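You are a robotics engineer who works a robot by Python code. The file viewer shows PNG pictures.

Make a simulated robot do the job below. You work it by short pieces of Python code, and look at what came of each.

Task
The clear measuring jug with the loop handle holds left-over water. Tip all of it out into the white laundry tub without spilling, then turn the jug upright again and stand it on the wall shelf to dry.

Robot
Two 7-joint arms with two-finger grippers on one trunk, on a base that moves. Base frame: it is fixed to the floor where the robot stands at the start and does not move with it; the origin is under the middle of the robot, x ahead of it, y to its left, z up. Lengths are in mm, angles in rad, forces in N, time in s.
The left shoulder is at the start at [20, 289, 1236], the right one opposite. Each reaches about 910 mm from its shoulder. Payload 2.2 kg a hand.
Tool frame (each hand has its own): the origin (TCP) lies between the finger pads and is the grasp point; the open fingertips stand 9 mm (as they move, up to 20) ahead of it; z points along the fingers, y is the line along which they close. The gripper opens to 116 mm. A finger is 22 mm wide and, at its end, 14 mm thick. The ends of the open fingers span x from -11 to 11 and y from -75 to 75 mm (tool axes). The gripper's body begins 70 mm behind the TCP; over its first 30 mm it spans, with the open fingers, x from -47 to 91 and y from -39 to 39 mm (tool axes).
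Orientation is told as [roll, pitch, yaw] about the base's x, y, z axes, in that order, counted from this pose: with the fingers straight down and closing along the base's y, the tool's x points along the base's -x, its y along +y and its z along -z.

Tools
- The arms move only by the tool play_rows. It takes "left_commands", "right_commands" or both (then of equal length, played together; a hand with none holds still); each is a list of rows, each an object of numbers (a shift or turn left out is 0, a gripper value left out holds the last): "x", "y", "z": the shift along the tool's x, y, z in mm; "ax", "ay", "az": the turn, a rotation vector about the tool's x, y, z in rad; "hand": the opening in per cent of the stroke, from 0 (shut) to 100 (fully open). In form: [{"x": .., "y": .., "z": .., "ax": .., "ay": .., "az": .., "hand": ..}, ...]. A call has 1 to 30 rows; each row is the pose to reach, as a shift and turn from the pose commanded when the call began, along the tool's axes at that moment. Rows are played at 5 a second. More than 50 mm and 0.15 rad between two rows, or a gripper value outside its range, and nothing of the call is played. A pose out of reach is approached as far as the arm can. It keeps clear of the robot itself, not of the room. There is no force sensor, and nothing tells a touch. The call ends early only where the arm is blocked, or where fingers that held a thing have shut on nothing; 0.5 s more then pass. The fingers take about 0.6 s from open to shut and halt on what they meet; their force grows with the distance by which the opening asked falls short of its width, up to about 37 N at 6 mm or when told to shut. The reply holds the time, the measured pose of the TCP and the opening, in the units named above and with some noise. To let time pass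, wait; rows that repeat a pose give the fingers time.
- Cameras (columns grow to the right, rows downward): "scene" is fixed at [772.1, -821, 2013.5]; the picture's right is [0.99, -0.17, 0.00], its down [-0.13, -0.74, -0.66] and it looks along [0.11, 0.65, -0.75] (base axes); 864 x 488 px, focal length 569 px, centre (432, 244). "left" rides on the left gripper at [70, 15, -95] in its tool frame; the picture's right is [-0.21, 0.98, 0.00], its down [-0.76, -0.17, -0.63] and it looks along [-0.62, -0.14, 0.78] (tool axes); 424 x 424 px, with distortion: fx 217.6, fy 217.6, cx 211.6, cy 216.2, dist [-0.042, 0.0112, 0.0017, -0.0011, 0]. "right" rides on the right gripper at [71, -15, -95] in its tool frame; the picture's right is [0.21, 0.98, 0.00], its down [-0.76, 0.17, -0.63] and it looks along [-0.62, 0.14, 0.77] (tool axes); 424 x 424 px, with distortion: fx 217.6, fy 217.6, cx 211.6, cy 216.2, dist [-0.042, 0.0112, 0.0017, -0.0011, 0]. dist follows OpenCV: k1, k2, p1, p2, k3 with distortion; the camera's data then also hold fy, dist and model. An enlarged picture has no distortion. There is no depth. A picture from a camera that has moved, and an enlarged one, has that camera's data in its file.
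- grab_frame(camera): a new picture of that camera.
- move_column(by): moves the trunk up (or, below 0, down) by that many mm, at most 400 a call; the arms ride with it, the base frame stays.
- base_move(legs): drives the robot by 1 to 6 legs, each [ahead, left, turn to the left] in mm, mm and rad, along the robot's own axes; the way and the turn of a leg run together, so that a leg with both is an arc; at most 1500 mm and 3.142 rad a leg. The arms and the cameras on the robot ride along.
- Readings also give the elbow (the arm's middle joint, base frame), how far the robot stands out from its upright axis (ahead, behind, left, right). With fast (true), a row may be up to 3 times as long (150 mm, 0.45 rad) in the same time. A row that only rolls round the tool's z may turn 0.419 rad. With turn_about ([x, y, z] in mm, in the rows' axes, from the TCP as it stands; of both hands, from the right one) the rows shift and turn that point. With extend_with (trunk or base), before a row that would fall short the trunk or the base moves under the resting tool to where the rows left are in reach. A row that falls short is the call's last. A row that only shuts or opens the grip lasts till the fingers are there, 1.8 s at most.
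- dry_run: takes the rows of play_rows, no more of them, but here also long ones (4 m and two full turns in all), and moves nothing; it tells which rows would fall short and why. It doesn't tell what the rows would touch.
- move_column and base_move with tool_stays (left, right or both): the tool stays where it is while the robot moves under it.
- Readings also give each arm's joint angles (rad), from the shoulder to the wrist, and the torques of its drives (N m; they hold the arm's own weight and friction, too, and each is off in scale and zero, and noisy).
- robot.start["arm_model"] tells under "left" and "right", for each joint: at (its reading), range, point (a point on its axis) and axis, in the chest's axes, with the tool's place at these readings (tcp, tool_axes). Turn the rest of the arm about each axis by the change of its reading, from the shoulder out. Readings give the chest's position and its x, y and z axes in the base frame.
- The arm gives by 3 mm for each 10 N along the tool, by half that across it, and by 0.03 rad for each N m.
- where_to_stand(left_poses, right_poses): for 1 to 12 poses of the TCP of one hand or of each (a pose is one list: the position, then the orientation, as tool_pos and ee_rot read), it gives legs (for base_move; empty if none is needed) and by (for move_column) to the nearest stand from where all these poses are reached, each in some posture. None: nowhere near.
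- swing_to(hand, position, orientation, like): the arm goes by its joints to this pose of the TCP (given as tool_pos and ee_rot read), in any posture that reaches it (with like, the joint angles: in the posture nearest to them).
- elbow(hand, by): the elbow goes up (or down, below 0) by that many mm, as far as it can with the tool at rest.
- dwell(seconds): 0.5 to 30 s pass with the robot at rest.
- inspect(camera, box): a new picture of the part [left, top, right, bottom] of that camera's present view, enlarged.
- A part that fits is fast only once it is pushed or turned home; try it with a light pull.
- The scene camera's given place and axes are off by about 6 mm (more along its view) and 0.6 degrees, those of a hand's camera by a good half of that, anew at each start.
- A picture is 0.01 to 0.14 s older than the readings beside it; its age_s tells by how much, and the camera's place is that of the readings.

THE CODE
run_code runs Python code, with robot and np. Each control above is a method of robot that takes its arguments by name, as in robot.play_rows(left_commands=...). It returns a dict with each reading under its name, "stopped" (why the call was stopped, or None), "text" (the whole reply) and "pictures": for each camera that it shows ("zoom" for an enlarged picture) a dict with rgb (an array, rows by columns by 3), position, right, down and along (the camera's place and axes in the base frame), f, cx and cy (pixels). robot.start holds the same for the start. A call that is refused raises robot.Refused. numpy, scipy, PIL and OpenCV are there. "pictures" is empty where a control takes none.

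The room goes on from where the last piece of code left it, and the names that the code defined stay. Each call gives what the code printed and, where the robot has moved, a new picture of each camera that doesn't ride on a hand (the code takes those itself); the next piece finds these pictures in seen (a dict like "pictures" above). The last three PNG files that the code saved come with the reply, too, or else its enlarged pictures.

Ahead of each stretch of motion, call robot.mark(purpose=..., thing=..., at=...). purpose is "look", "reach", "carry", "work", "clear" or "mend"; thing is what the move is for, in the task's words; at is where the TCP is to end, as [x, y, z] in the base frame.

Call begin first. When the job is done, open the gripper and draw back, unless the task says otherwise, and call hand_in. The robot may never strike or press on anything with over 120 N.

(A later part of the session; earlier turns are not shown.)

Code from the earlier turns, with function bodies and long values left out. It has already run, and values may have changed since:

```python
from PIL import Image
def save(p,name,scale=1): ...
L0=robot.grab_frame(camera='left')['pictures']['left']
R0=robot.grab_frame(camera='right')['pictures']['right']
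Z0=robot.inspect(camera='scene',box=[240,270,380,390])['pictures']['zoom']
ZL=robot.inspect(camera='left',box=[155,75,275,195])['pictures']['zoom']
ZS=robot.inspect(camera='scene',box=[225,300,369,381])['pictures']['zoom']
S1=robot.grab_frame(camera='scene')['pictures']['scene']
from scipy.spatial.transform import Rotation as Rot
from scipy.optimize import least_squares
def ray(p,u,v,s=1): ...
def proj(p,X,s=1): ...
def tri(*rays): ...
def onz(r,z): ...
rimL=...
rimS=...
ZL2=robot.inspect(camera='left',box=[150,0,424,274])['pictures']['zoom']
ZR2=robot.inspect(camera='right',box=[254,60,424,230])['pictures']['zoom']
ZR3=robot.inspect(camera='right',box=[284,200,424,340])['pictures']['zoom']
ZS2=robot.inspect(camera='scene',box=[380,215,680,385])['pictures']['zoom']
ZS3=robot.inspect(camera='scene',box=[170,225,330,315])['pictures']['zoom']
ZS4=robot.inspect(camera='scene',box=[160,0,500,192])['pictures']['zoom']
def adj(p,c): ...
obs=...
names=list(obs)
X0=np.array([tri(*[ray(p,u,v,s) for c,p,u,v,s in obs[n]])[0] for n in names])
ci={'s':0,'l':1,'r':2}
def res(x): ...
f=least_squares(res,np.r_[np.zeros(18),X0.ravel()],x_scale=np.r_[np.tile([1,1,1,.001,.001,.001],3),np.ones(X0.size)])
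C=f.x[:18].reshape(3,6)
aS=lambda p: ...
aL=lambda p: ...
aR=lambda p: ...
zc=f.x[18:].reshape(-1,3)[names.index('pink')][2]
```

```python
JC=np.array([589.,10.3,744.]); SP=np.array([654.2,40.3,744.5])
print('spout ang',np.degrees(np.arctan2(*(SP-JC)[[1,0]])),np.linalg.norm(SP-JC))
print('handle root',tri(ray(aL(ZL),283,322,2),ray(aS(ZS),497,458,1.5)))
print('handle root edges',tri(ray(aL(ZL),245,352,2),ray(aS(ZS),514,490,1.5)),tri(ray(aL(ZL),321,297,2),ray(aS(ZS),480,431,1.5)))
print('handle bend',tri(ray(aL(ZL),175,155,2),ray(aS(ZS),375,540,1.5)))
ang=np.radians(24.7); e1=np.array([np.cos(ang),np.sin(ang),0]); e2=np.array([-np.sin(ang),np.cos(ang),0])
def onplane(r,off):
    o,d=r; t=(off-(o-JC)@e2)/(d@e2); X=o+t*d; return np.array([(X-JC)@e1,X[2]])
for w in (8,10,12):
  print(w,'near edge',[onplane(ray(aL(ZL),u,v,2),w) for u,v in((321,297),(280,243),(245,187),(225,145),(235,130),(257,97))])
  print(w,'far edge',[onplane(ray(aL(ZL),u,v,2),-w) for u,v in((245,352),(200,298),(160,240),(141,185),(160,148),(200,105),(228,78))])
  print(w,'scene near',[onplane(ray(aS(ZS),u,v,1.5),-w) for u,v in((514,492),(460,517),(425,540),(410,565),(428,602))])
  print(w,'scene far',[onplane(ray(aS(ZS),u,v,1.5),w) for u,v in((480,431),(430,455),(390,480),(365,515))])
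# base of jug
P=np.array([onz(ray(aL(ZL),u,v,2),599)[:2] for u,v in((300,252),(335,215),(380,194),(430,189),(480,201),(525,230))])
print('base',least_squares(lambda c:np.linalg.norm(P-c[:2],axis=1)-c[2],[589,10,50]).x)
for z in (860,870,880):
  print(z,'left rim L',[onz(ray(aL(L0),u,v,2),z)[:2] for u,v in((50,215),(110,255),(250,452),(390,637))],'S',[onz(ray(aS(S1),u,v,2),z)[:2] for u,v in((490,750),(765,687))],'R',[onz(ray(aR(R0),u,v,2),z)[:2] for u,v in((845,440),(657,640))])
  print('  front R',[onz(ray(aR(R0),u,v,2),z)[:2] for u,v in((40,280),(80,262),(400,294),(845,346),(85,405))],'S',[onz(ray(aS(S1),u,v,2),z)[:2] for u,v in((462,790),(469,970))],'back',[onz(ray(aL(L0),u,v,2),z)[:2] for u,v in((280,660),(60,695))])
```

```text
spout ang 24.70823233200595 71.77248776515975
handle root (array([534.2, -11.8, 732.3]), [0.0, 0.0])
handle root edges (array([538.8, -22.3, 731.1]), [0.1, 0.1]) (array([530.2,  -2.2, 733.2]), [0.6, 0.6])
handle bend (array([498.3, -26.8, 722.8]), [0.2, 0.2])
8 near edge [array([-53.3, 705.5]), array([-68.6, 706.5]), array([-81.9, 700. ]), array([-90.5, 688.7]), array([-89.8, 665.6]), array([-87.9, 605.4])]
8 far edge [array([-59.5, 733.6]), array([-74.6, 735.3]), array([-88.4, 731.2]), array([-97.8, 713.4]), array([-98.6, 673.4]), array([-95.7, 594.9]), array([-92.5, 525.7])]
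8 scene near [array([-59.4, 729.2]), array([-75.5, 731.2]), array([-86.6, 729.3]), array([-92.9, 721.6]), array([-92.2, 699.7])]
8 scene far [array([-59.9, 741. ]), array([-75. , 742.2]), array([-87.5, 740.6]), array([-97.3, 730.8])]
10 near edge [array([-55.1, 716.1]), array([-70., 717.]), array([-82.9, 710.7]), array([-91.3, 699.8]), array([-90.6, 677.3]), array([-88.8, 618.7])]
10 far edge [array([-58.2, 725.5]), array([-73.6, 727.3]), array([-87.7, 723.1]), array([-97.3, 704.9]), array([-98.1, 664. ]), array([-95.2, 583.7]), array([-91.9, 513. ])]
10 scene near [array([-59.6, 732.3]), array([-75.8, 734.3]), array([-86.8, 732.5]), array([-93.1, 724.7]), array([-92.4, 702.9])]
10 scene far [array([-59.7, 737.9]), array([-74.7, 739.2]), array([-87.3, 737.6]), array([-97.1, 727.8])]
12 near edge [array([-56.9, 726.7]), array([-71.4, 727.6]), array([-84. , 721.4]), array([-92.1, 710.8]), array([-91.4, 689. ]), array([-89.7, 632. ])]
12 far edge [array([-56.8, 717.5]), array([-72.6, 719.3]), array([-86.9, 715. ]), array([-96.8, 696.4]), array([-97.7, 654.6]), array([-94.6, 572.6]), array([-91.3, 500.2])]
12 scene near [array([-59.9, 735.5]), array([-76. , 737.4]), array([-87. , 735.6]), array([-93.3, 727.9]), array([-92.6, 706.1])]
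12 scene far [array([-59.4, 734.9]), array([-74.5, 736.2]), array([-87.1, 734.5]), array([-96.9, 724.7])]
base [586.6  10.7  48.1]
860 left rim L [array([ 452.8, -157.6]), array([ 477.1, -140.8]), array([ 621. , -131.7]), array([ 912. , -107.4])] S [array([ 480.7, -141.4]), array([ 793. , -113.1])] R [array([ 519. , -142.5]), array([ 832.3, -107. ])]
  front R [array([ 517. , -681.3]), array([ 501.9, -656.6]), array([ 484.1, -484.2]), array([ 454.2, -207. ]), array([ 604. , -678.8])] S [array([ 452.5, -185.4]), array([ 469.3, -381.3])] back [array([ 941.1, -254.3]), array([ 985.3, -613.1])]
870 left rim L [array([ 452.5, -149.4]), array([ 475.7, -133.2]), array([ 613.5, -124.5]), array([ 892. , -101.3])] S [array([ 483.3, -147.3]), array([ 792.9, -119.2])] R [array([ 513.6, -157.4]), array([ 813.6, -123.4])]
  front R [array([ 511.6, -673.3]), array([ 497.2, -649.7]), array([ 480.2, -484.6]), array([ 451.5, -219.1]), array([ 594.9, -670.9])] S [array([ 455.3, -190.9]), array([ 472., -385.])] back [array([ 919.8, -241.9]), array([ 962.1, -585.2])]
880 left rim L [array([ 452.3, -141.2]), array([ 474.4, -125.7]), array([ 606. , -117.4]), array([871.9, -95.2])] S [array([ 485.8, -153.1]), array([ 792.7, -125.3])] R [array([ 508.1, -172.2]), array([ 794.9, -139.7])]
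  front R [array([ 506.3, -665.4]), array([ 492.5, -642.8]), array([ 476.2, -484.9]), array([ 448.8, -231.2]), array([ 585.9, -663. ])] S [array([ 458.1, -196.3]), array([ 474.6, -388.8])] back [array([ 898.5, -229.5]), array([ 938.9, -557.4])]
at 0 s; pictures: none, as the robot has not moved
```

```python
RZ0=np.diag([-1.,1,-1])
def Rof(rpy): return Rot.from_euler('xyz',rpy).as_matrix()@RZ0
def rpy(R): return Rot.from_matrix(R@RZ0).as_euler('xyz')
cmdP=np.array(robot.start['left_tool_pos'],float); cmdR=Rof(robot.start['left_ee_rot'])
def mkrows(poses,P0=None,R0_=None):
    P0=cmdP if P0 is None else P0; R0_=cmdR if R0_ is None else R0_
    rows=[]
    for ps in poses:
        d=R0_.T@(ps[0]-P0); a=Rot.from_matrix(R0_.T@ps[1]).as_rotvec()
        r=dict(x=float(d[0]),y=float(d[1]),z=float(d[2]),ax=float(a[0]),ay=float(a[1]),az=float(a[2]))
        if len(ps)>2 and ps[2] is not None: r['hand']=float(ps[2])
        rows.append(r)
    return rows
def steps(poses):
    pp=[(cmdP,cmdR)]+list(poses)
    return max(np.linalg.norm(a[0]-b[0]) for a,b in zip(pp,pp[1:])), max(Rot.from_matrix(a[1].T@b[1]).magnitude() for a,b in zip(pp,pp[1:]))
AM=robot.start['arm_model']['left']
CH=np.array(robot.start['chest position']); CA=np.array(robot.start['chest axes']).T
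def fk(q,ch=None):
    ch=CH if ch is None else ch
    R=np.eye(3); t=np.zeros(3); pts=[]
    for i in range(7):
        p=np.array(AM['point'][i]); a=np.array(AM['axis'][i]); a=a/np.linalg.norm(a)
        pts.append(R@p+t)
        Ri=Rot.from_rotvec(a*(q[i]-AM['at'][i])).as_matrix()
        t=t+R@(p-Ri@p); R=R@Ri
    return ch+CA@(R@np.array(AM['tcp'])+t), CA@R@np.array(AM['tool_axes']).T, [ch+CA@p for p in pts]
lo,hi=np.array(AM['range']).T
def ik(P,R,q0,ch=None):
    def r(q):
        p,Rq,_=fk(q,ch)
        return np.r_[(p-P)/5,Rot.from_matrix(Rq.T@R).as_rotvec()/0.02,(q-q0)*1.0]
    s=least_squares(r,np.clip(q0,lo+1e-3,hi-1e-3),bounds=(lo,hi))
    return s.x,np.linalg.norm(s.fun[:3])*5
q0=np.array(robot.start['left_joint angles']); print(fk(q0)[0])
alpha=np.radians(25)
RG=Rof([0,-(np.pi/2-alpha),ang-np.pi/2])
PG=np.array([588.,10.5,690])-94*e1
PP=PG-105*RG[:,2]
print(PG,PP)
def ease(t): return t*t*(3-2*t)
def trap(t,a=0.25):
    v=1/(1-a)
    return v*t*t/(2*a) if t<a else (1-v*(1-t)**2/(2*a) if t>1-a else v*(t-a/2))
def slerp(A,B,t): return A@Rot.from_rotvec(Rot.from_matrix(A.T@B).as_rotvec()*t).as_matrix()
def bez(pts,t):
    pts=[np.array(p,float) for p in pts]
    while len(pts)>1: pts=[a*(1-t)+b*t for a,b in zip(pts,pts[1:])]
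    return pts[0]
N=16
reach=[(bez([cmdP,PP-45*RG[:,2]+[0,0,50],PP],trap(i/N)),slerp(cmdR,RG,trap(i/N)),100+(22-100)*min(1,i/12)) for i in range(1,N+1)]
print(steps(reach))
q=q0
for P,R,h in reach+[(PG,RG,0),(PG+[0,0,150],RG,0),(PG+[0,0,320],RG,0)]:
    q,e=ik(P,R,q); print(P,np.round(q,2).tolist(),round(e,1),fk(q)[2][3])
print(robot.dry_run(left_commands=mkrows(reach+[(PG,RG),(PG+[0,0,320],RG)]))['text'])
print('wheels',[onz(ray(aR(R0),u,v,2),30) for u,v in((595,58),(780,115))],'side wall',[onz(ray(aR(R0),u,v,2),0) for u,v in((115,20),(163,212))])
print('faucet?',proj(L0,[[850,-375,1000],[850,-375,1100],[900,-370,950],[1020,-360,900]],2),proj(R0,[[850,-375,1000],[850,-375,1100],[900,-370,950]],2))
```

```text
[ 512.6   21.1 1003. ]
[502.6 -28.8 690. ] [462.8  57.7 734.4]
(np.float64(30.767938899870966), 0.130261303971976)
[516.   19.8 994.3] [2.12, -0.11, 0.65, 1.47, -0.68, -0.85, 0.94] 0.0 [ 339.8  229.  1403.2]
[511.7  24.4 982.3] [2.12, -0.1, 0.64, 1.52, -0.72, -0.76, 0.95] 0.0 [ 339.6  232.4 1404.8]
[504.8  31.6 962.9] [2.13, -0.1, 0.59, 1.61, -0.78, -0.62, 0.96] 0.0 [ 339.   234.7 1406.6]
[496.1  40.6 936.8] [2.14, -0.13, 0.51, 1.72, -0.87, -0.4, 0.99] 0.0 [ 336.9  227.4 1408.1]
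[487.2  49.4 908.7] [2.16, -0.23, 0.36, 1.8, -0.92, -0.1, 1.02] 0.1 [ 328.5  193.3 1407.9]
[479.6  56.6 882.3] [2.15, -0.39, 0.19, 1.87, -0.82, 0.21, 0.94] 0.1 [ 316.8  143.9 1393.4]
[473.2  62.3 857.7] [2.07, -0.4, 0.14, 1.9, -0.61, 0.41, 0.63] 0.1 [ 327.5  142.1 1369.3]
[468.   66.3 834.9] [1.98, -0.4, 0.08, 1.91, -0.56, 0.59, 0.47] 0.0 [ 338.9  143.7 1341. ]
[464.   68.8 813.7] [1.88, -0.4, 0.02, 1.89, -0.57, 0.76, 0.37] 0.0 [ 348.9  147.  1309.9]
[461.3  69.8 794.4] [1.78, -0.38, -0.03, 1.85, -0.6, 0.9, 0.27] 0.0 [ 357.7  155.1 1277.9]
[459.9  69.1 776.8] [1.69, -0.35, -0.07, 1.79, -0.65, 1.02, 0.19] 0.0 [ 363.7  165.  1246. ]
[459.6  66.9 760.9] [1.6, -0.33, -0.1, 1.71, -0.72, 1.12, 0.12] 0.0 [ 366.5  174.9 1215.1]
[460.4  63.6 748.4] [1.52, -0.31, -0.13, 1.63, -0.78, 1.19, 0.08] 0.0 [ 366.4  182.7 1189.1]
[461.6  60.6 740.3] [1.47, -0.29, -0.15, 1.56, -0.82, 1.24, 0.05] 0.0 [ 364.9  187.7 1171. ]
[462.5  58.4 735.8] [1.44, -0.29, -0.16, 1.51, -0.84, 1.26, 0.04] 0.0 [ 363.6  190.5 1160.4]
[462.8  57.7 734.4] [1.43, -0.28, -0.17, 1.5, -0.85, 1.27, 0.04] 0.0 [ 363.   191.4 1156.9]
[502.6 -28.8 690. ] [1.26, -0.35, -0.14, 1.11, -0.83, 1.03, 0.17] 0.1 [ 337.2  166.  1103.2]
[502.6 -28.8 840. ] [1.73, -0.4, -0.01, 1.62, -0.8, 1.11, 0.13] 0.1 [ 355.9  146.2 1258.2]
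[ 502.6  -28.8 1010. ] [2.22, -0.38, 0.13, 1.93, -0.87, 1.05, 0.29] 0.1 [ 307.6  149.7 1414.4]
every row is in reach
wheels [array([ 274.4, -178.3,   30. ]), array([268., 232.,  30.])] side wall [array([  413.2, -1070.5,     0. ]), array([  744.9, -1029.2,     0. ])]
faucet? [[ 74.1 785.1]
 [-19.7 969.3]
 [141.2 737.5]
 [223.4 722.1]] [[442.  785.5]
 [446.3 962.3]
 [433.4 737.7]]
at 0 s; pictures: scene
```

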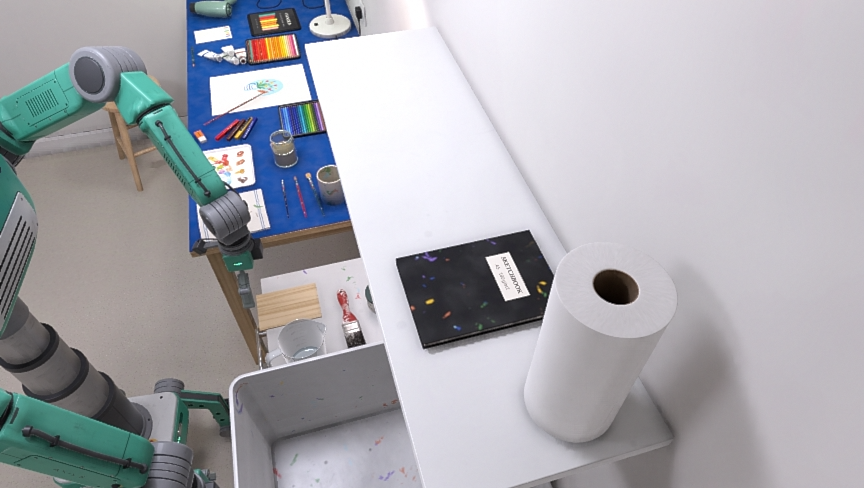

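```python
def play(poses,show=True,**kw):
    global cmdP,cmdR,last
    r=robot.play_rows(left_commands=mkrows(poses),**kw); last=r
    if r['stopped'] is None:
        cmdP=np.array(poses[-1][0],float); cmdR=poses[-1][1]
    else:
        cmdP=np.array(r['left_tool_pos'],float); cmdR=Rof(r['left_ee_rot'])
    if show: print(r['text'])
    print('stopped',r['stopped'],'err',np.array(r['left_tool_pos'])-poses[-1][0],np.degrees(Rot.from_matrix(Rof(r['left_ee_rot'])@poses[-1][1].T).as_rotvec()))
    return r
robot.mark(purpose='reach',thing='handle of the clear measuring jug',at=PG.tolist())
r=play(reach)
L1=robot.grab_frame(camera='left')['pictures']['left']
ZL3=robot.inspect(camera='left',box=[150,20,424,294])['pictures']['zoom']
save(L1,'a.png',2);save(ZL3,'b.png',2.5)
```

```text
time: 5.2
left_tool_pos: [461.2, 59.2, 735.2]
left_ee_rot: [-0.007, -1.132, -1.129]
left_width: 23.8
left_joint angles: [0.73, 0.623, 1.557, 1.532, -2.882, 0.058, 0.569]
left_joint torques: [12.36, 3.95, 6.74, 7.76, 0.06, 1.53, -0.11]
left_elbow: [230.3, 475.5, 1004.3]
right_tool_pos: [460.7, -478.8, 998.6]
right_ee_rot: [0.001, 0.002, 0.0]
right_width: 114.4
right_joint angles: [2.464, 0.417, -0.195, 1.834, -0.349, -0.576, -0.124]
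right_joint torques: [14.31, -8.83, 1.96, -3.93, 0.1, 0.07, 0.01]
right_elbow: [251.0, -443.0, 1476.5]
left joints allow a turn about the tool's z of: [3.491, -3.316]
trunk travel left (down, up): [-379.0, 111.0]
robot x, y, heading: [4.9, -0.0, 0.002]
stands out: [511.0, 275.0, 546.0, 554.0]
chest position: [5.4, -1.8, 1235.6]
chest axes: [[1.0, 0.0, -0.0038], [0.0, 1.0, 0.0009], [0.0038, -0.0009, 1.0]]
stopped None err [-1.6  1.5  0.8] [0.1 0.2 0.2]
at 5 s; pictures: scene, a.png, b.png
```

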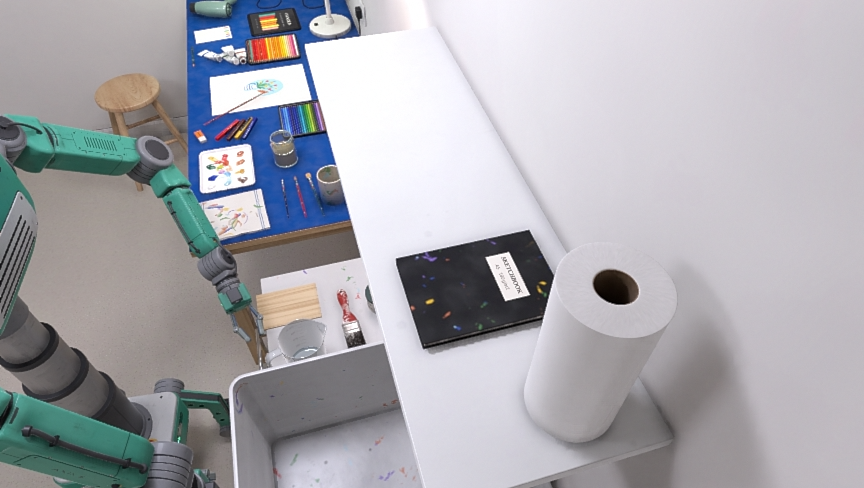

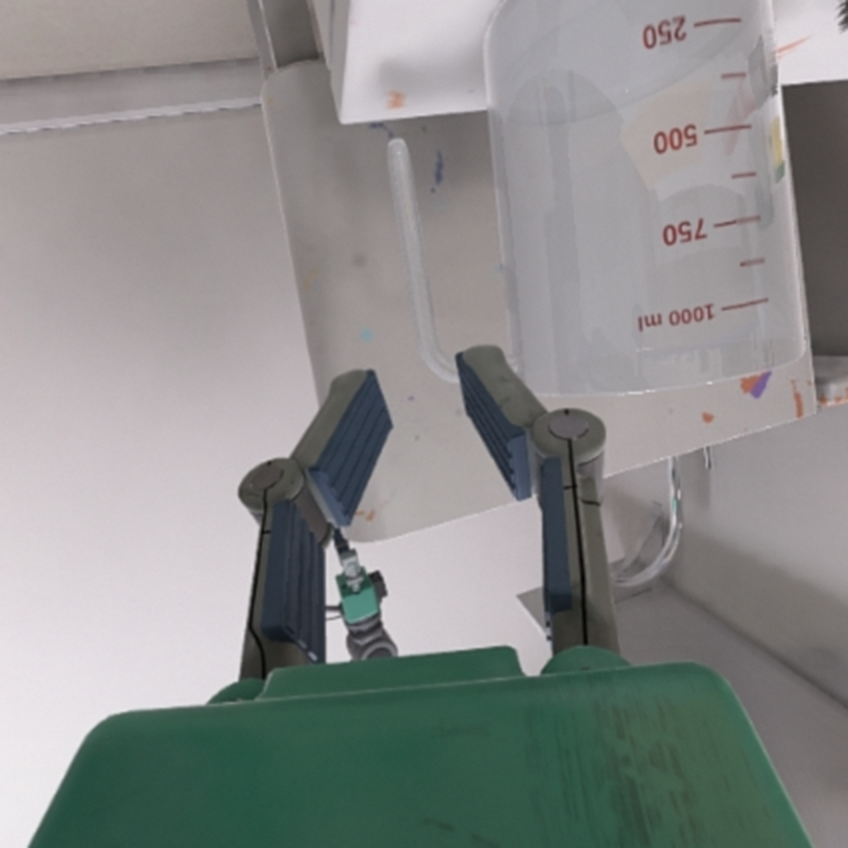

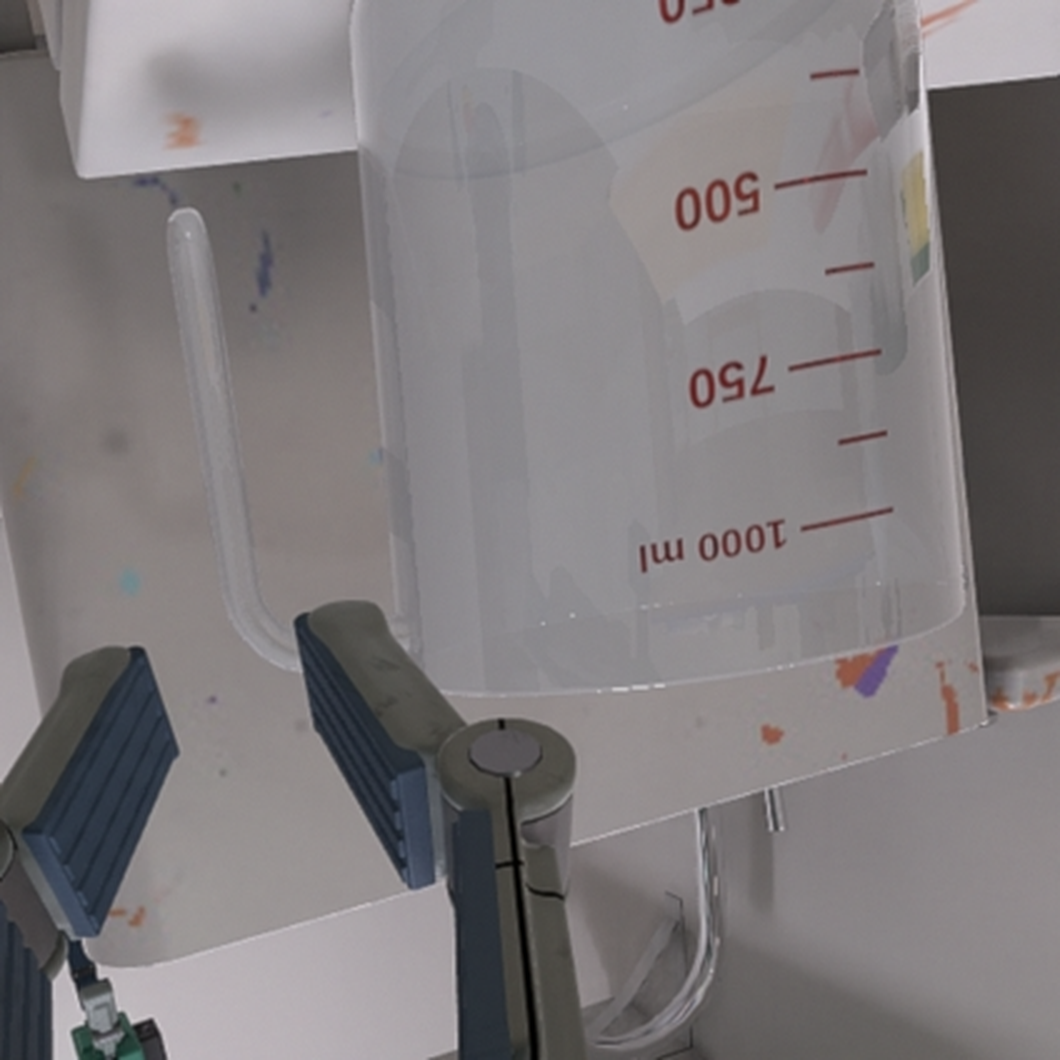

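```python
def aH(p):
    # carry the left camera's mount correction along with it
    M0=np.array([L0['right'],L0['down'],L0['along']]).T; M=np.array([p['right'],p['down'],p['along']]).T
    T=M@M0.T
    return adj(p,np.r_[T@C[1,:3],T@C[1,3:]])
for pp in (ZL3,aH(ZL3)):
    print('outer',[onplane(ray(pp,u,v,2.5),0) for u,v in((167,228),(188,380),(211,520),(229,615),(255,652),(295,671))])
    print('inner',[onplane(ray(pp,u,v,2.5),0) for u,v in((205,225),(229,380),(249,520),(262,600),(280,628))])
    print('body',[onplane(ray(pp,u,v,2.5),0) for u,v in((357,150),(370,300),(393,590))])
print('orange',tri(ray(aH(ZL3),183,131,2.5),ray(aL(ZL),146,163,2)), onz(ray(aH(ZL3),183,131,2.5),597))
print('corner',tri(ray(aH(ZL3),80,178,2.5),ray(aL(ZL),62,88,2)))
print('shelf corner',tri(ray(aH(L1),516,596,2),ray(aS(S1),858,1008,2)))
ZL4=robot.inspect(camera='left',box=[245,205,375,335])['pictures']['zoom']
ZS5=robot.inspect(camera='scene',box=[190,280,350,370])['pictures']['zoom']
ZS6=robot.inspect(camera='scene',box=[400,320,700,488])['pictures']['zoom']
save(ZL4,'a.png',2);save(ZS5,'b.png',1.5);save(ZS6,'c.png',1.5)
```

```text
outer [array([-101.6,  632.9]), array([-103.5,  666.2]), array([-104.5,  699.5]), array([-104.6,  723.7]), array([-99.8, 734.5]), array([-90.3, 741.3])]
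inner [array([-92.6, 634.3]), array([-93.6, 668.3]), array([-95. , 701.4]), array([-95.5, 721.6]), array([-92.2, 729.5])]
body [array([-55.9, 627.4]), array([-57.7, 658.3]), array([-62.2, 725.4])]
outer [array([-100.4,  632.7]), array([-102.4,  665.7]), array([-103.5,  698.8]), array([-103.7,  722.9]), array([-98.9, 733.6]), array([-89.5, 740.4])]
inner [array([-91.6, 634.1]), array([-92.6, 667.8]), array([-94.1, 700.7]), array([-94.6, 720.8]), array([-91.4, 728.7])]
body [array([-55. , 627.3]), array([-56.9, 658. ]), array([-61.5, 724.7])]
orange (array([515.5, -55.8, 600.9]), [0.2, 0.2]) [518.9 -63.7 597. ]
corner (array([491.3, -72.8, 602.7]), [0.7, 0.7])
shelf corner (array([ 810.4, -622.3, 1335.5]), [3.0, 3.0])
at 5 s; pictures: a.png, b.png, c.png
```

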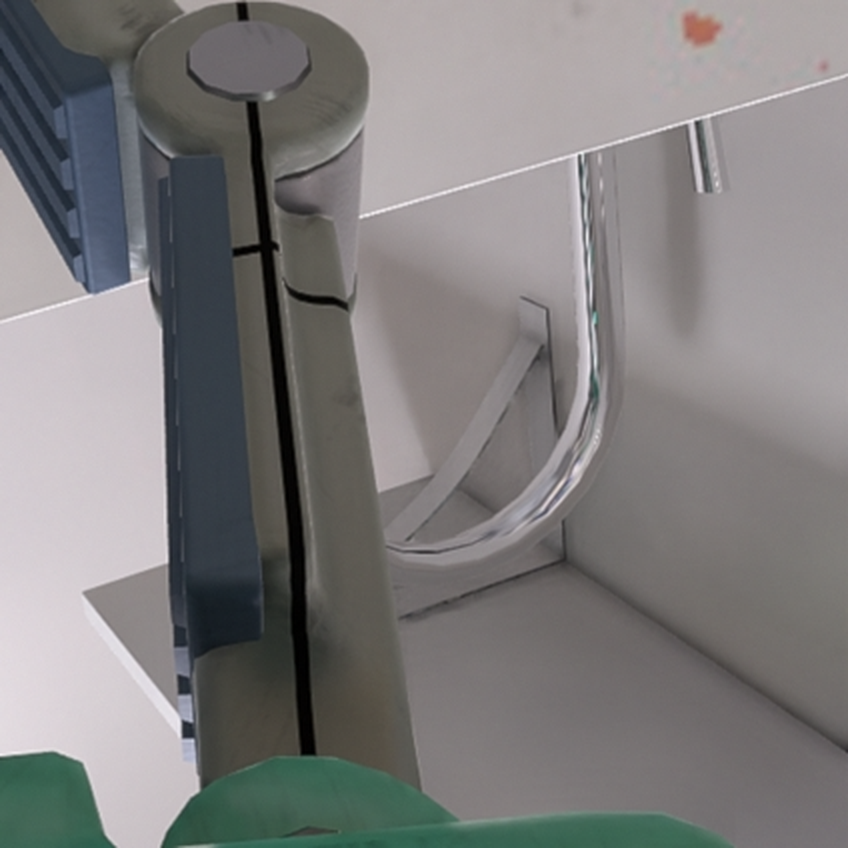

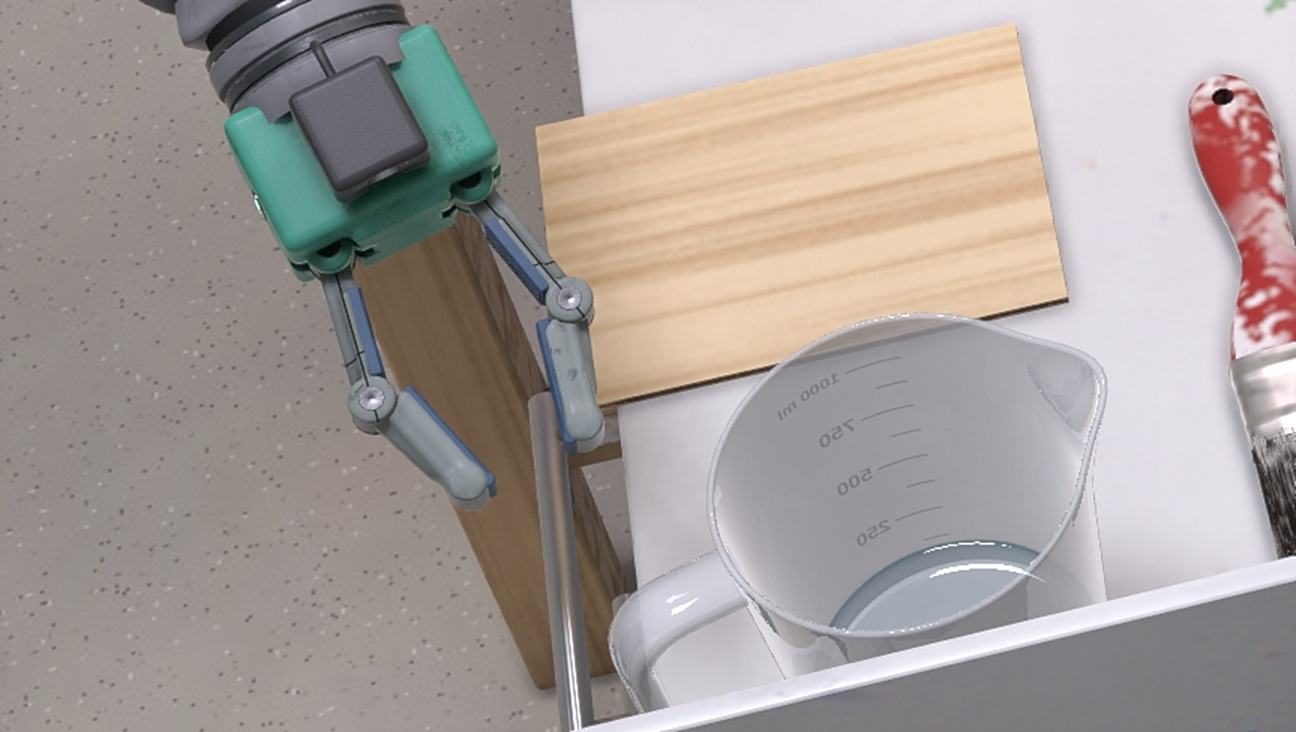

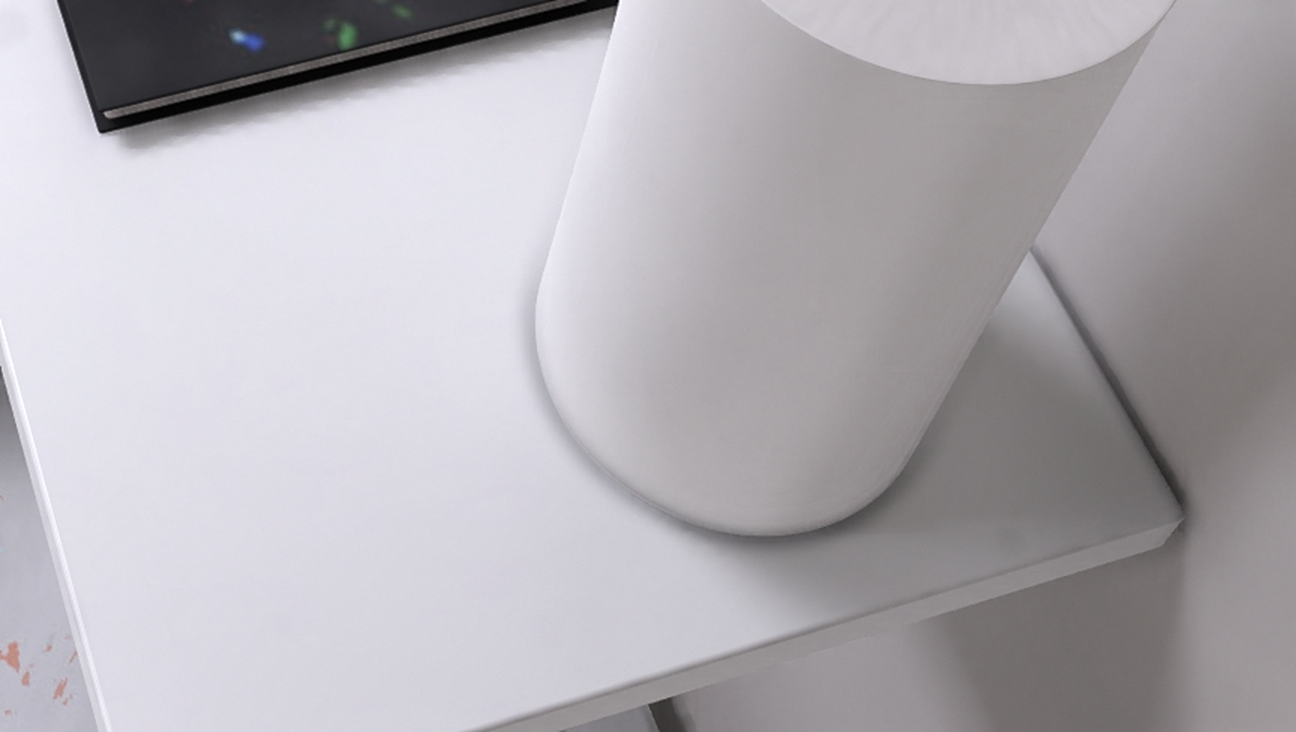

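```python
def intool(pic,rd,u,v,s,x):
    o,d=ray(pic,u,v,s); P=np.array(rd['left_tool_pos']);R=Rof(rd['left_ee_rot'])
    o=R.T@(o-P); d=R.T@d; return o+d*(x-o[0])/d[0]
for pp in (ZL3,aH(ZL3)):
    print('+y pad near edge',[intool(pp,last,u,v,2.5,10.5) for u,v in((295,620),(393,775))],'far edge',[intool(pp,last,u,v,2.5,-10.5) for u,v in((312,725),(411,887))],'knuckle',intool(pp,last,505,750,2.5,12))
    print('-y pad near edge',[intool(pp,last,u,v,2.5,10.5) for u,v in((146,652),(42,832))],'far edge',[intool(pp,last,u,v,2.5,-10.5) for u,v in((179,753),(94,936))])
print('open: +y',[intool(L0,robot.start,u,v,2,10.5) for u,v in((658,336),(676,432))],'-y',[intool(L0,robot.start,u,v,2,10.5) for u,v in((204,422),(185,520))], 'kn',intool(L0,robot.start,740,450,2,12))
ZF=robot.inspect(camera='left',box=[110,150,310,350])['pictures']['zoom']
ZS7=robot.inspect(camera='scene',box=[205,285,295,350])['pictures']['zoom']
save(ZF,'a.png',2);save(ZS7,'b.png',1.5)
```

```text
+y pad near edge [array([10.5, 10.4,  9.8]), array([ 10.5,  19. , -27.6])] far edge [array([-10.5,   9.7,  12.1]), array([-10.5,  19.6, -25.3])] knuckle [ 12.   30.7 -28.2]
-y pad near edge [array([ 10.5, -12.1,   8.9]), array([ 10.5, -21.4, -27.4])] far edge [array([-10.5, -12.8,  10.8]), array([-10.5, -22.4, -25.8])]
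+y pad near edge [array([10.5, 11. , 11.5]), array([ 10.5,  19.5, -26. ])] far edge [array([-10.5,  10.3,  13.7]), array([-10.5,  20.1, -23.8])] knuckle [ 12.   31.2 -26.7]
-y pad near edge [array([ 10.5, -11.6,  10.7]), array([ 10.5, -20.9, -25.7])] far edge [array([-10.5, -12.2,  12.5]), array([-10.5, -22. , -24.1])]
open: +y [array([10.5, 62.4,  3. ]), array([ 10.5,  51.3, -32.3])] -y [array([ 10.5, -63. ,   3. ]), array([ 10.5, -51.1, -35.1])] kn [ 12.   58.1 -40.8]
at 5 s; pictures: a.png, b.png
```

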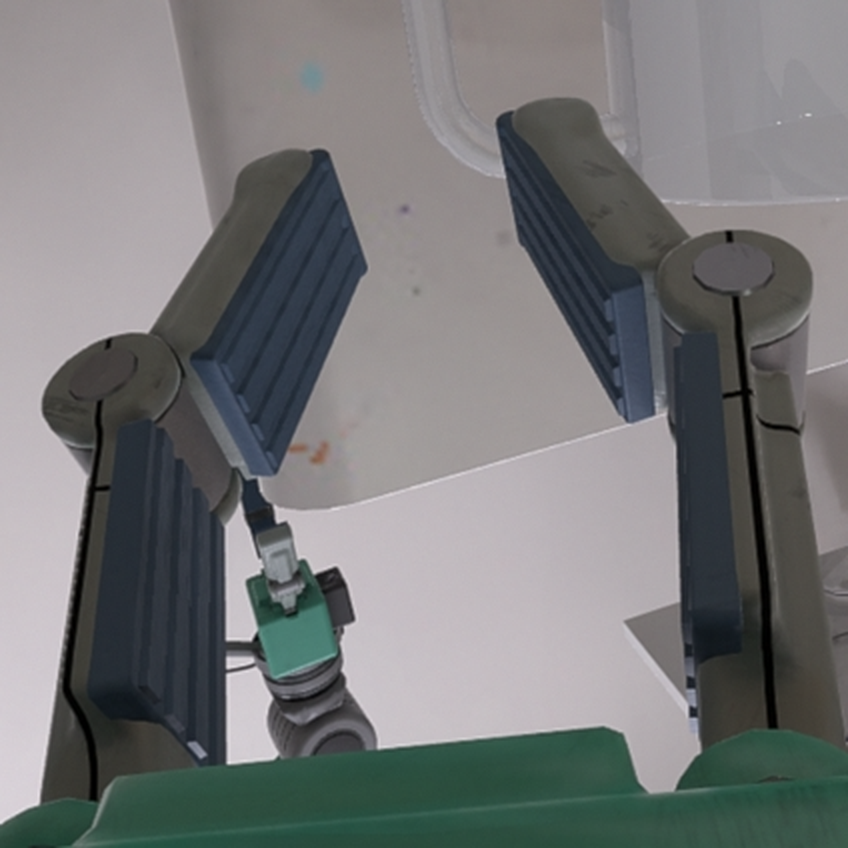

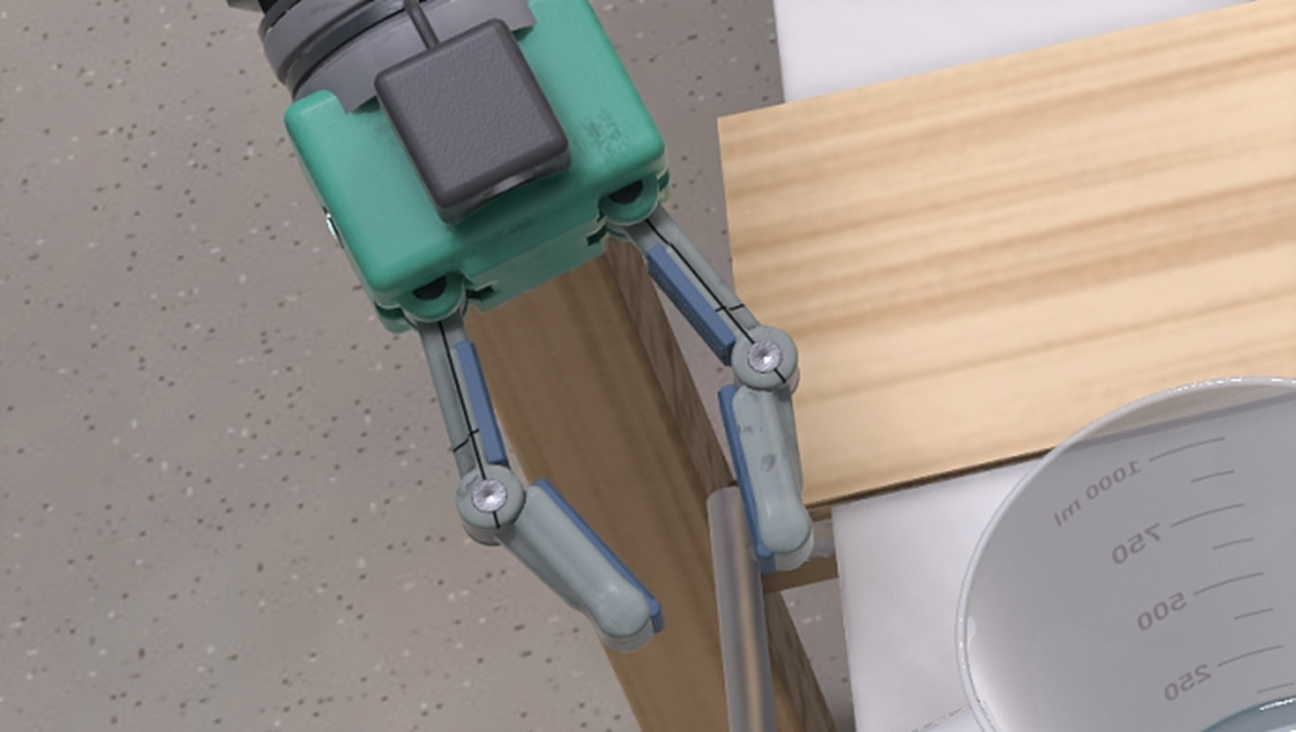

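```python
ang2=np.radians(23.5); f1=np.array([np.cos(ang2),np.sin(ang2),0]); f2=np.array([-np.sin(ang2),np.cos(ang2),0])
alpha=np.radians(10)
RG=Rot.from_rotvec(-np.radians(2)*f2).as_matrix()@Rof([0,-(np.pi/2-alpha),ang2-np.pi/2])
H=JC-98*e1+3*e2; H[2]=700
PG=H-5*RG[:,2]
N=8
app=[(bez([cmdP,PG-55*RG[:,2],PG],trap(i/N,0.35)),slerp(cmdR,RG,ease(min(1,i/5)))) for i in range(1,N+1)]
print(PG,steps(app)); print(robot.dry_run(left_commands=mkrows(app))['text'])
robot.mark(purpose='reach',thing='handle of the clear measuring jug',at=PG.tolist())
r=play(app)
L2=robot.grab_frame(camera='left')['pictures']['left']; rd2=r
ZF2=robot.inspect(camera='left',box=[110,70,330,290])['pictures']['zoom']
ZS8=robot.inspect(camera='scene',box=[215,300,359,381])['pictures']['zoom']
save(L2,'a.png',2);save(ZF2,'b.png',2);save(ZS8,'c.png',1.5)
```

```text
[496.7 -23.4 700.9] (np.float64(18.62064111757339), 0.0785253554524559)
every row is in reach
time: 7.2
left_tool_pos: [494.1, -21.7, 704.1]
left_ee_rot: [0.189, -1.385, -1.351]
left_width: 23.8
left_joint angles: [0.759, 0.291, 1.384, 1.03, -2.393, 0.532, 0.143]
left_joint torques: [13.12, -0.89, 5.57, 5.35, 0.18, 1.6, -0.18]
left_elbow: [262.4, 366.0, 972.1]
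right_tool_pos: [460.7, -478.9, 998.5]
right_ee_rot: [0.001, 0.002, 0.0]
right_width: 114.4
right_joint angles: [2.464, 0.415, -0.195, 1.836, -0.349, -0.574, -0.122]
right_joint torques: [15.13, -9.55, 2.31, -3.66, 0.09, 0.04, 0.01]
right_elbow: [250.0, -439.2, 1478.3]
left joints allow a turn about the tool's z of: [3.316, -2.967]
trunk travel left (down, up): [-379.0, 111.0]
robot x, y, heading: [4.9, -0.0, 0.002]
stands out: [525.0, 275.0, 440.0, 554.0]
chest position: [5.0, -3.3, 1234.1]
chest axes: [[1.0, 0.0, -0.004], [0.0, 1.0, 0.0016], [0.004, -0.0016, 1.0]]
stopped None err [-2.6  1.7  3.2] [ 0.4  0.2 -0.2]
at 7 s; pictures: scene, a.png, b.png, c.png
```

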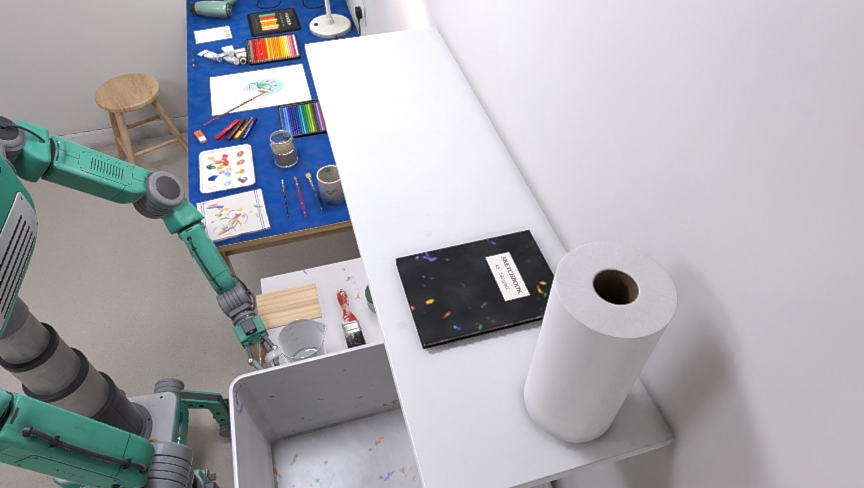

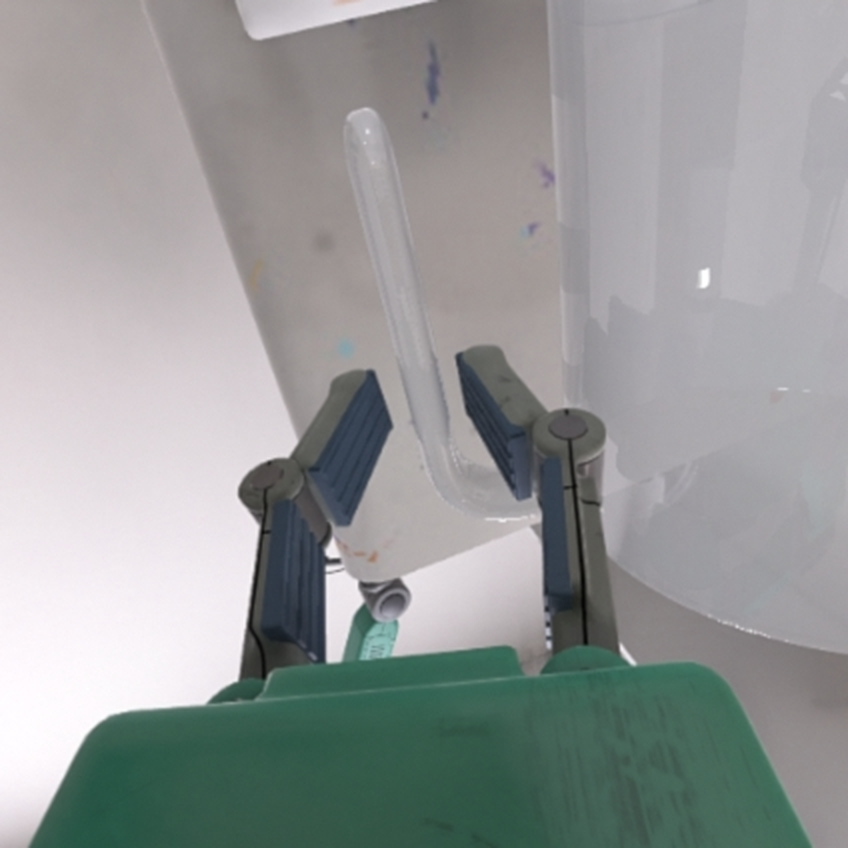

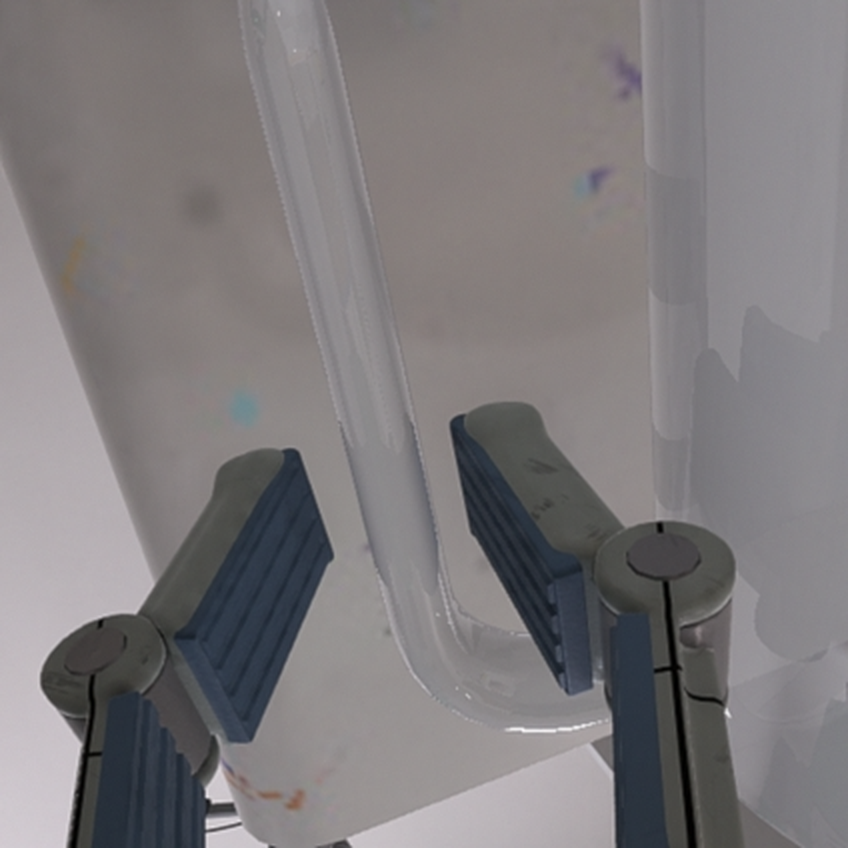

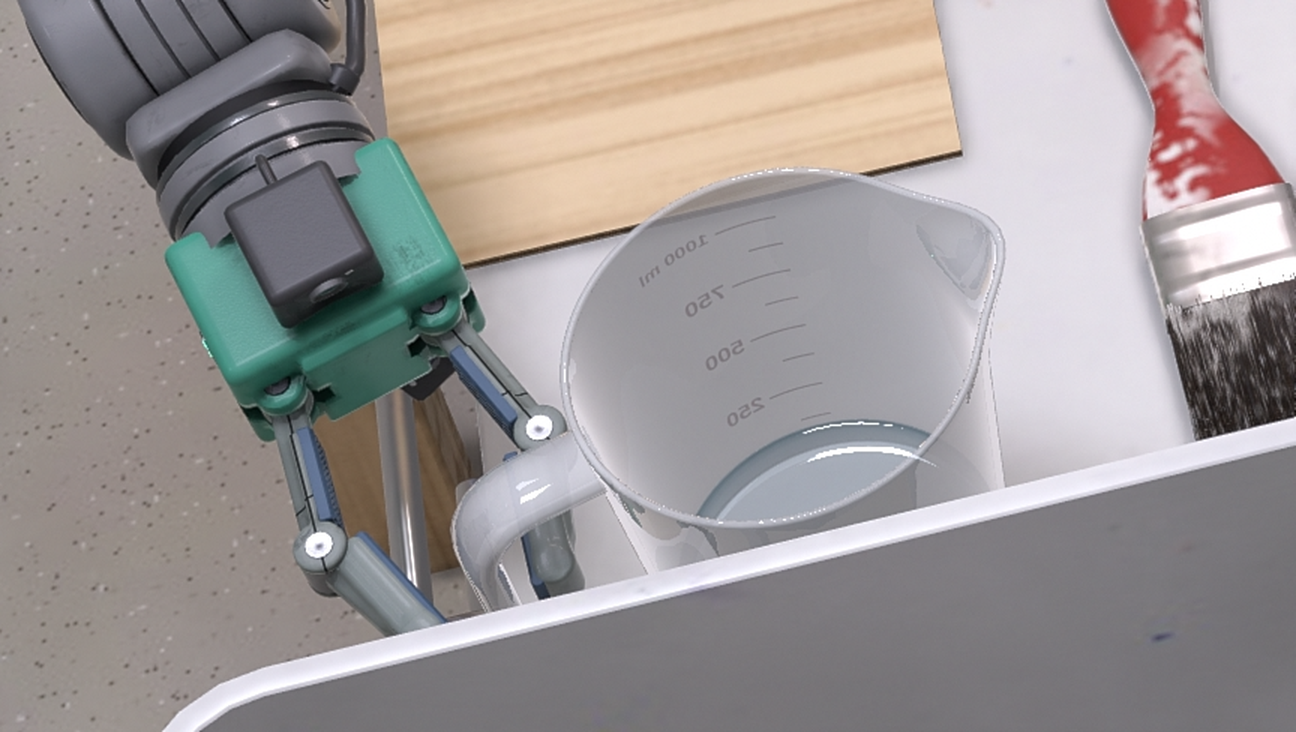

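```python
rd=robot.grab_frame(camera='left'); print(rd.get('left_tool_pos'),rd.get('left_ee_rot'))
Pm=np.array(rd2['left_tool_pos']); Rm=Rof(rd2['left_ee_rot'])
W=lambda t:Pm+Rm@np.array(t,float); Tt=lambda X:Rm.T@(X-Pm)
print('knuckles pred',proj(aS(ZS8),[W([-12,31,-27]),W([-12,-31,-27])],1.5),'seen (539,427),(320,545)')
print('tri knuckle check',Tt(onz(ray(aS(ZS8),539,427,1.5),W([-12,31,-27])[2])),Tt(onz(ray(aS(ZS8),320,545,1.5),W([-12,-31,-27])[2])))
print('handle in tool',Tt(H))
X,e=tri(ray(aH(ZF2),545,731,2),ray(aS(ZS8),520,455,1.5)); print('bar near edge',X,Tt(X),e)
X,e=tri(ray(aH(L2),364,125,2),ray(aH(ZL3),186,224,2.5),ray(aL(ZL),240,88,2)); print('handle end',X,Tt(X),e)
for zz in (2,5,8):
    out=[]
    for u,v in((346,450),(420,440),(375,560),(443,550),(265,130),(353,130)):
        o,d=ray(aH(ZF2),u,v,2);o=Tt(o);d=Rm.T@d;out.append(o+d*(zz-o[2])/d[2])
    print(out)
print('cab corner',tri(ray(aH(L2),253,40,2),ray(aH(ZL3),80,178,2.5),ray(aL(ZL),62,88,2)))
```

```text
None None
knuckles pred [[516.8 414.9]
 [314.2 522.3]] seen (539,427),(320,545)
tri knuckle check [-13.2  34.8 -19.9] [-13.5 -32.3 -19.3]
handle in tool [2.7 1.6 8.2]
bar near edge [515.8 -21.1 750.2] [-46.1  21.8  -0.3] [4.0, 4.0]
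handle end [498.7 -19.8 636.4] [66.7  2.6 12.4] [0.4, 0.7, 0.4]
[array([16.2, -2.5,  2. ]), array([15.5,  7.5,  2. ]), array([-3.1, -3. ,  2. ]), array([-3.4,  7.2,  2. ]), array([55.4, -1.1,  2. ]), array([53.4,  7.8,  2. ])]
[array([14.5, -3. ,  5. ]), array([13.8,  7.3,  5. ]), array([-5.4, -3.5,  5. ]), array([-5.8,  7. ,  5. ]), array([54.9, -1.6,  5. ]), array([52.8,  7.6,  5. ])]
[array([12.7, -3.6,  8. ]), array([12.,  7.,  8.]), array([-7.8, -4.1,  8. ]), array([-8.1,  6.7,  8. ]), array([54.4, -2.2,  8. ]), array([52.3,  7.4,  8. ])]
cab corner (array([491.1, -72.8, 602.6]), [0.5, 0.4, 0.9])
at 7 s; pictures: none, as the robot has not moved
```

```python
L2b=robot.grab_frame(camera='left')['pictures']['left']
print(L2['position'],ZF2['position'],L2b['position'],W([70,15,-95]))
ZS9=robot.inspect(camera='scene',box=[215,300,359,381])['pictures']['zoom']
a=np.asarray(ZS8['rgb'])[230:450,170:430]; b=np.asarray(ZS9['rgb'])[230:450,170:430]
Image.fromarray(np.hstack([a,b])).resize((260*2*3,220*3),Image.LANCZOS).save('a.png')
# knuckles at the earlier stop
P1=np.array([461.2,59.2,735.2]);R1=Rof([-0.007,-1.132,-1.129])
for (u,v,y) in((570,299,31),(371,398,-31)):
    o,d=ray(aS(ZS5),u,v,1.5);o=R1.T@(o-P1);d=R1.T@d;print(o+d*(-12-o[0])/d[0])
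for (u,v) in((577,450),(494,490)):
    o,d=ray(aS(ZS5),u,v,1.5);o=R1.T@(o-P1);d=R1.T@d;print('tip',o+d*(-0-o[0])/d[0])
for (u,v) in((539,427),(320,545)):
    o,d=ray(aS(ZS8),u,v,1.5);o=Tt(o);d=Rm.T@d;print(o+d*(-12-o[0])/d[0])
for (u,v) in((535,447),(562,511)):
    o,d=ray(aS(ZS8),u,v,1.5);o=Tt(o);d=Rm.T@d;print('bar edge',o+d*(-31-o[0])/d[0])
```

```text
[467.7  81.6 652.3] [467.7  81.6 652.3] [467.7  81.6 652.3] [467.6  82.4 653.1]
[-12.   35.2 -20.9]
[-12.  -32.5 -21.5]
tip [ 0.  15.9 22.3]
tip [  0.  -12.2  21.3]
[-12.   34.8 -20.4]
[-12.  -32.4 -19.9]
bar edge [-31.   30.7  -7.4]
bar edge [-31.   29.   13.8]
at 7 s; pictures: a.png
```

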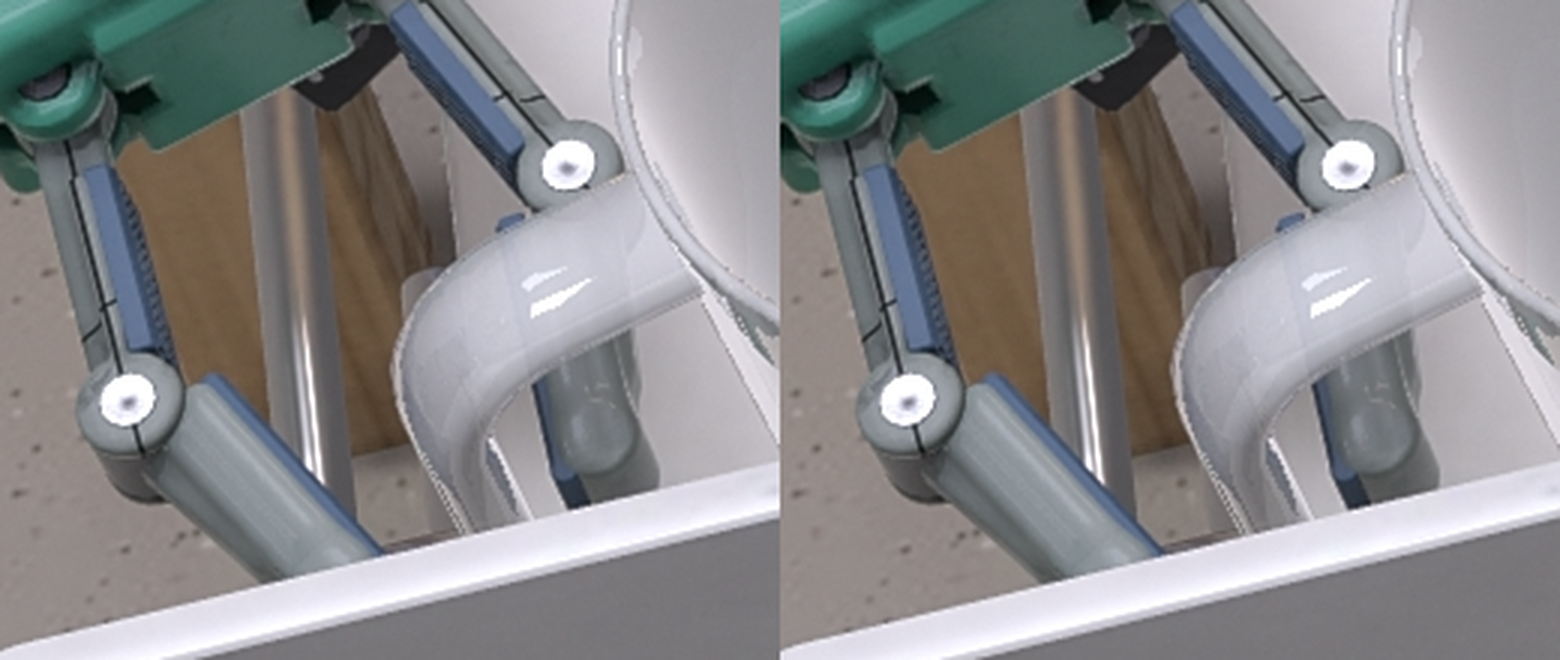

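```python
o,d=ray(aS(ZS8),170+567/3,230+478/3,1);o=Tt(o);d=Rm.T@d;print('pad tip',o+d*(-10-o[0])/d[0])
PG2=cmdP+cmdR@np.array([2,1.5,4.])
robot.mark(purpose='reach',thing='handle of the clear measuring jug',at=PG2.tolist())
r=play([(PG2,RG,22),(PG2,RG,0)]); rd3=r
L3=robot.grab_frame(camera='left')['pictures']['left']
ZF3=robot.inspect(camera='left',box=[110,70,330,290])['pictures']['zoom']
ZS10=robot.inspect(camera='scene',box=[215,300,359,381])['pictures']['zoom']
save(L3,'a.png',2);save(ZF3,'b.png',2);save(ZS10,'c.png',1.5)
```

```text
pad tip [-10.   14.7  21.6]
time: 8.3
left_tool_pos: [496.4, -25.7, 700.4]
left_ee_rot: [0.17, -1.396, -1.329]
left_width: 3.8
left_joint angles: [0.759, 0.271, 1.372, 0.991, -2.396, 0.557, 0.162]
left_joint torques: [13.0, -1.06, 5.27, 4.41, 0.11, 1.71, -0.08]
left_elbow: [264.0, 355.9, 970.6]
right_tool_pos: [460.7, -478.9, 998.6]
right_ee_rot: [0.001, 0.002, 0.0]
right_width: 114.4
right_joint angles: [2.466, 0.415, -0.195, 1.836, -0.349, -0.574, -0.122]
right_joint torques: [14.38, -8.99, 2.21, -3.76, 0.1, 0.05, 0.01]
right_elbow: [250.0, -439.2, 1478.3]
left joints allow a turn about the tool's z of: [3.316, -2.967]
trunk travel left (down, up): [-379.0, 111.0]
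robot x, y, heading: [4.9, -0.0, 0.002]
stands out: [522.0, 275.0, 433.0, 554.0]
chest position: [4.9, -3.3, 1234.1]
chest axes: [[1.0, 0.0, -0.0039], [0.0, 1.0, 0.0016], [0.0039, -0.0016, 1.0]]
stopped None err [-3.2  0.4  2.1] [-0.2  0.2 -0.1]
at 8 s; pictures: scene, a.png, b.png, c.png
```

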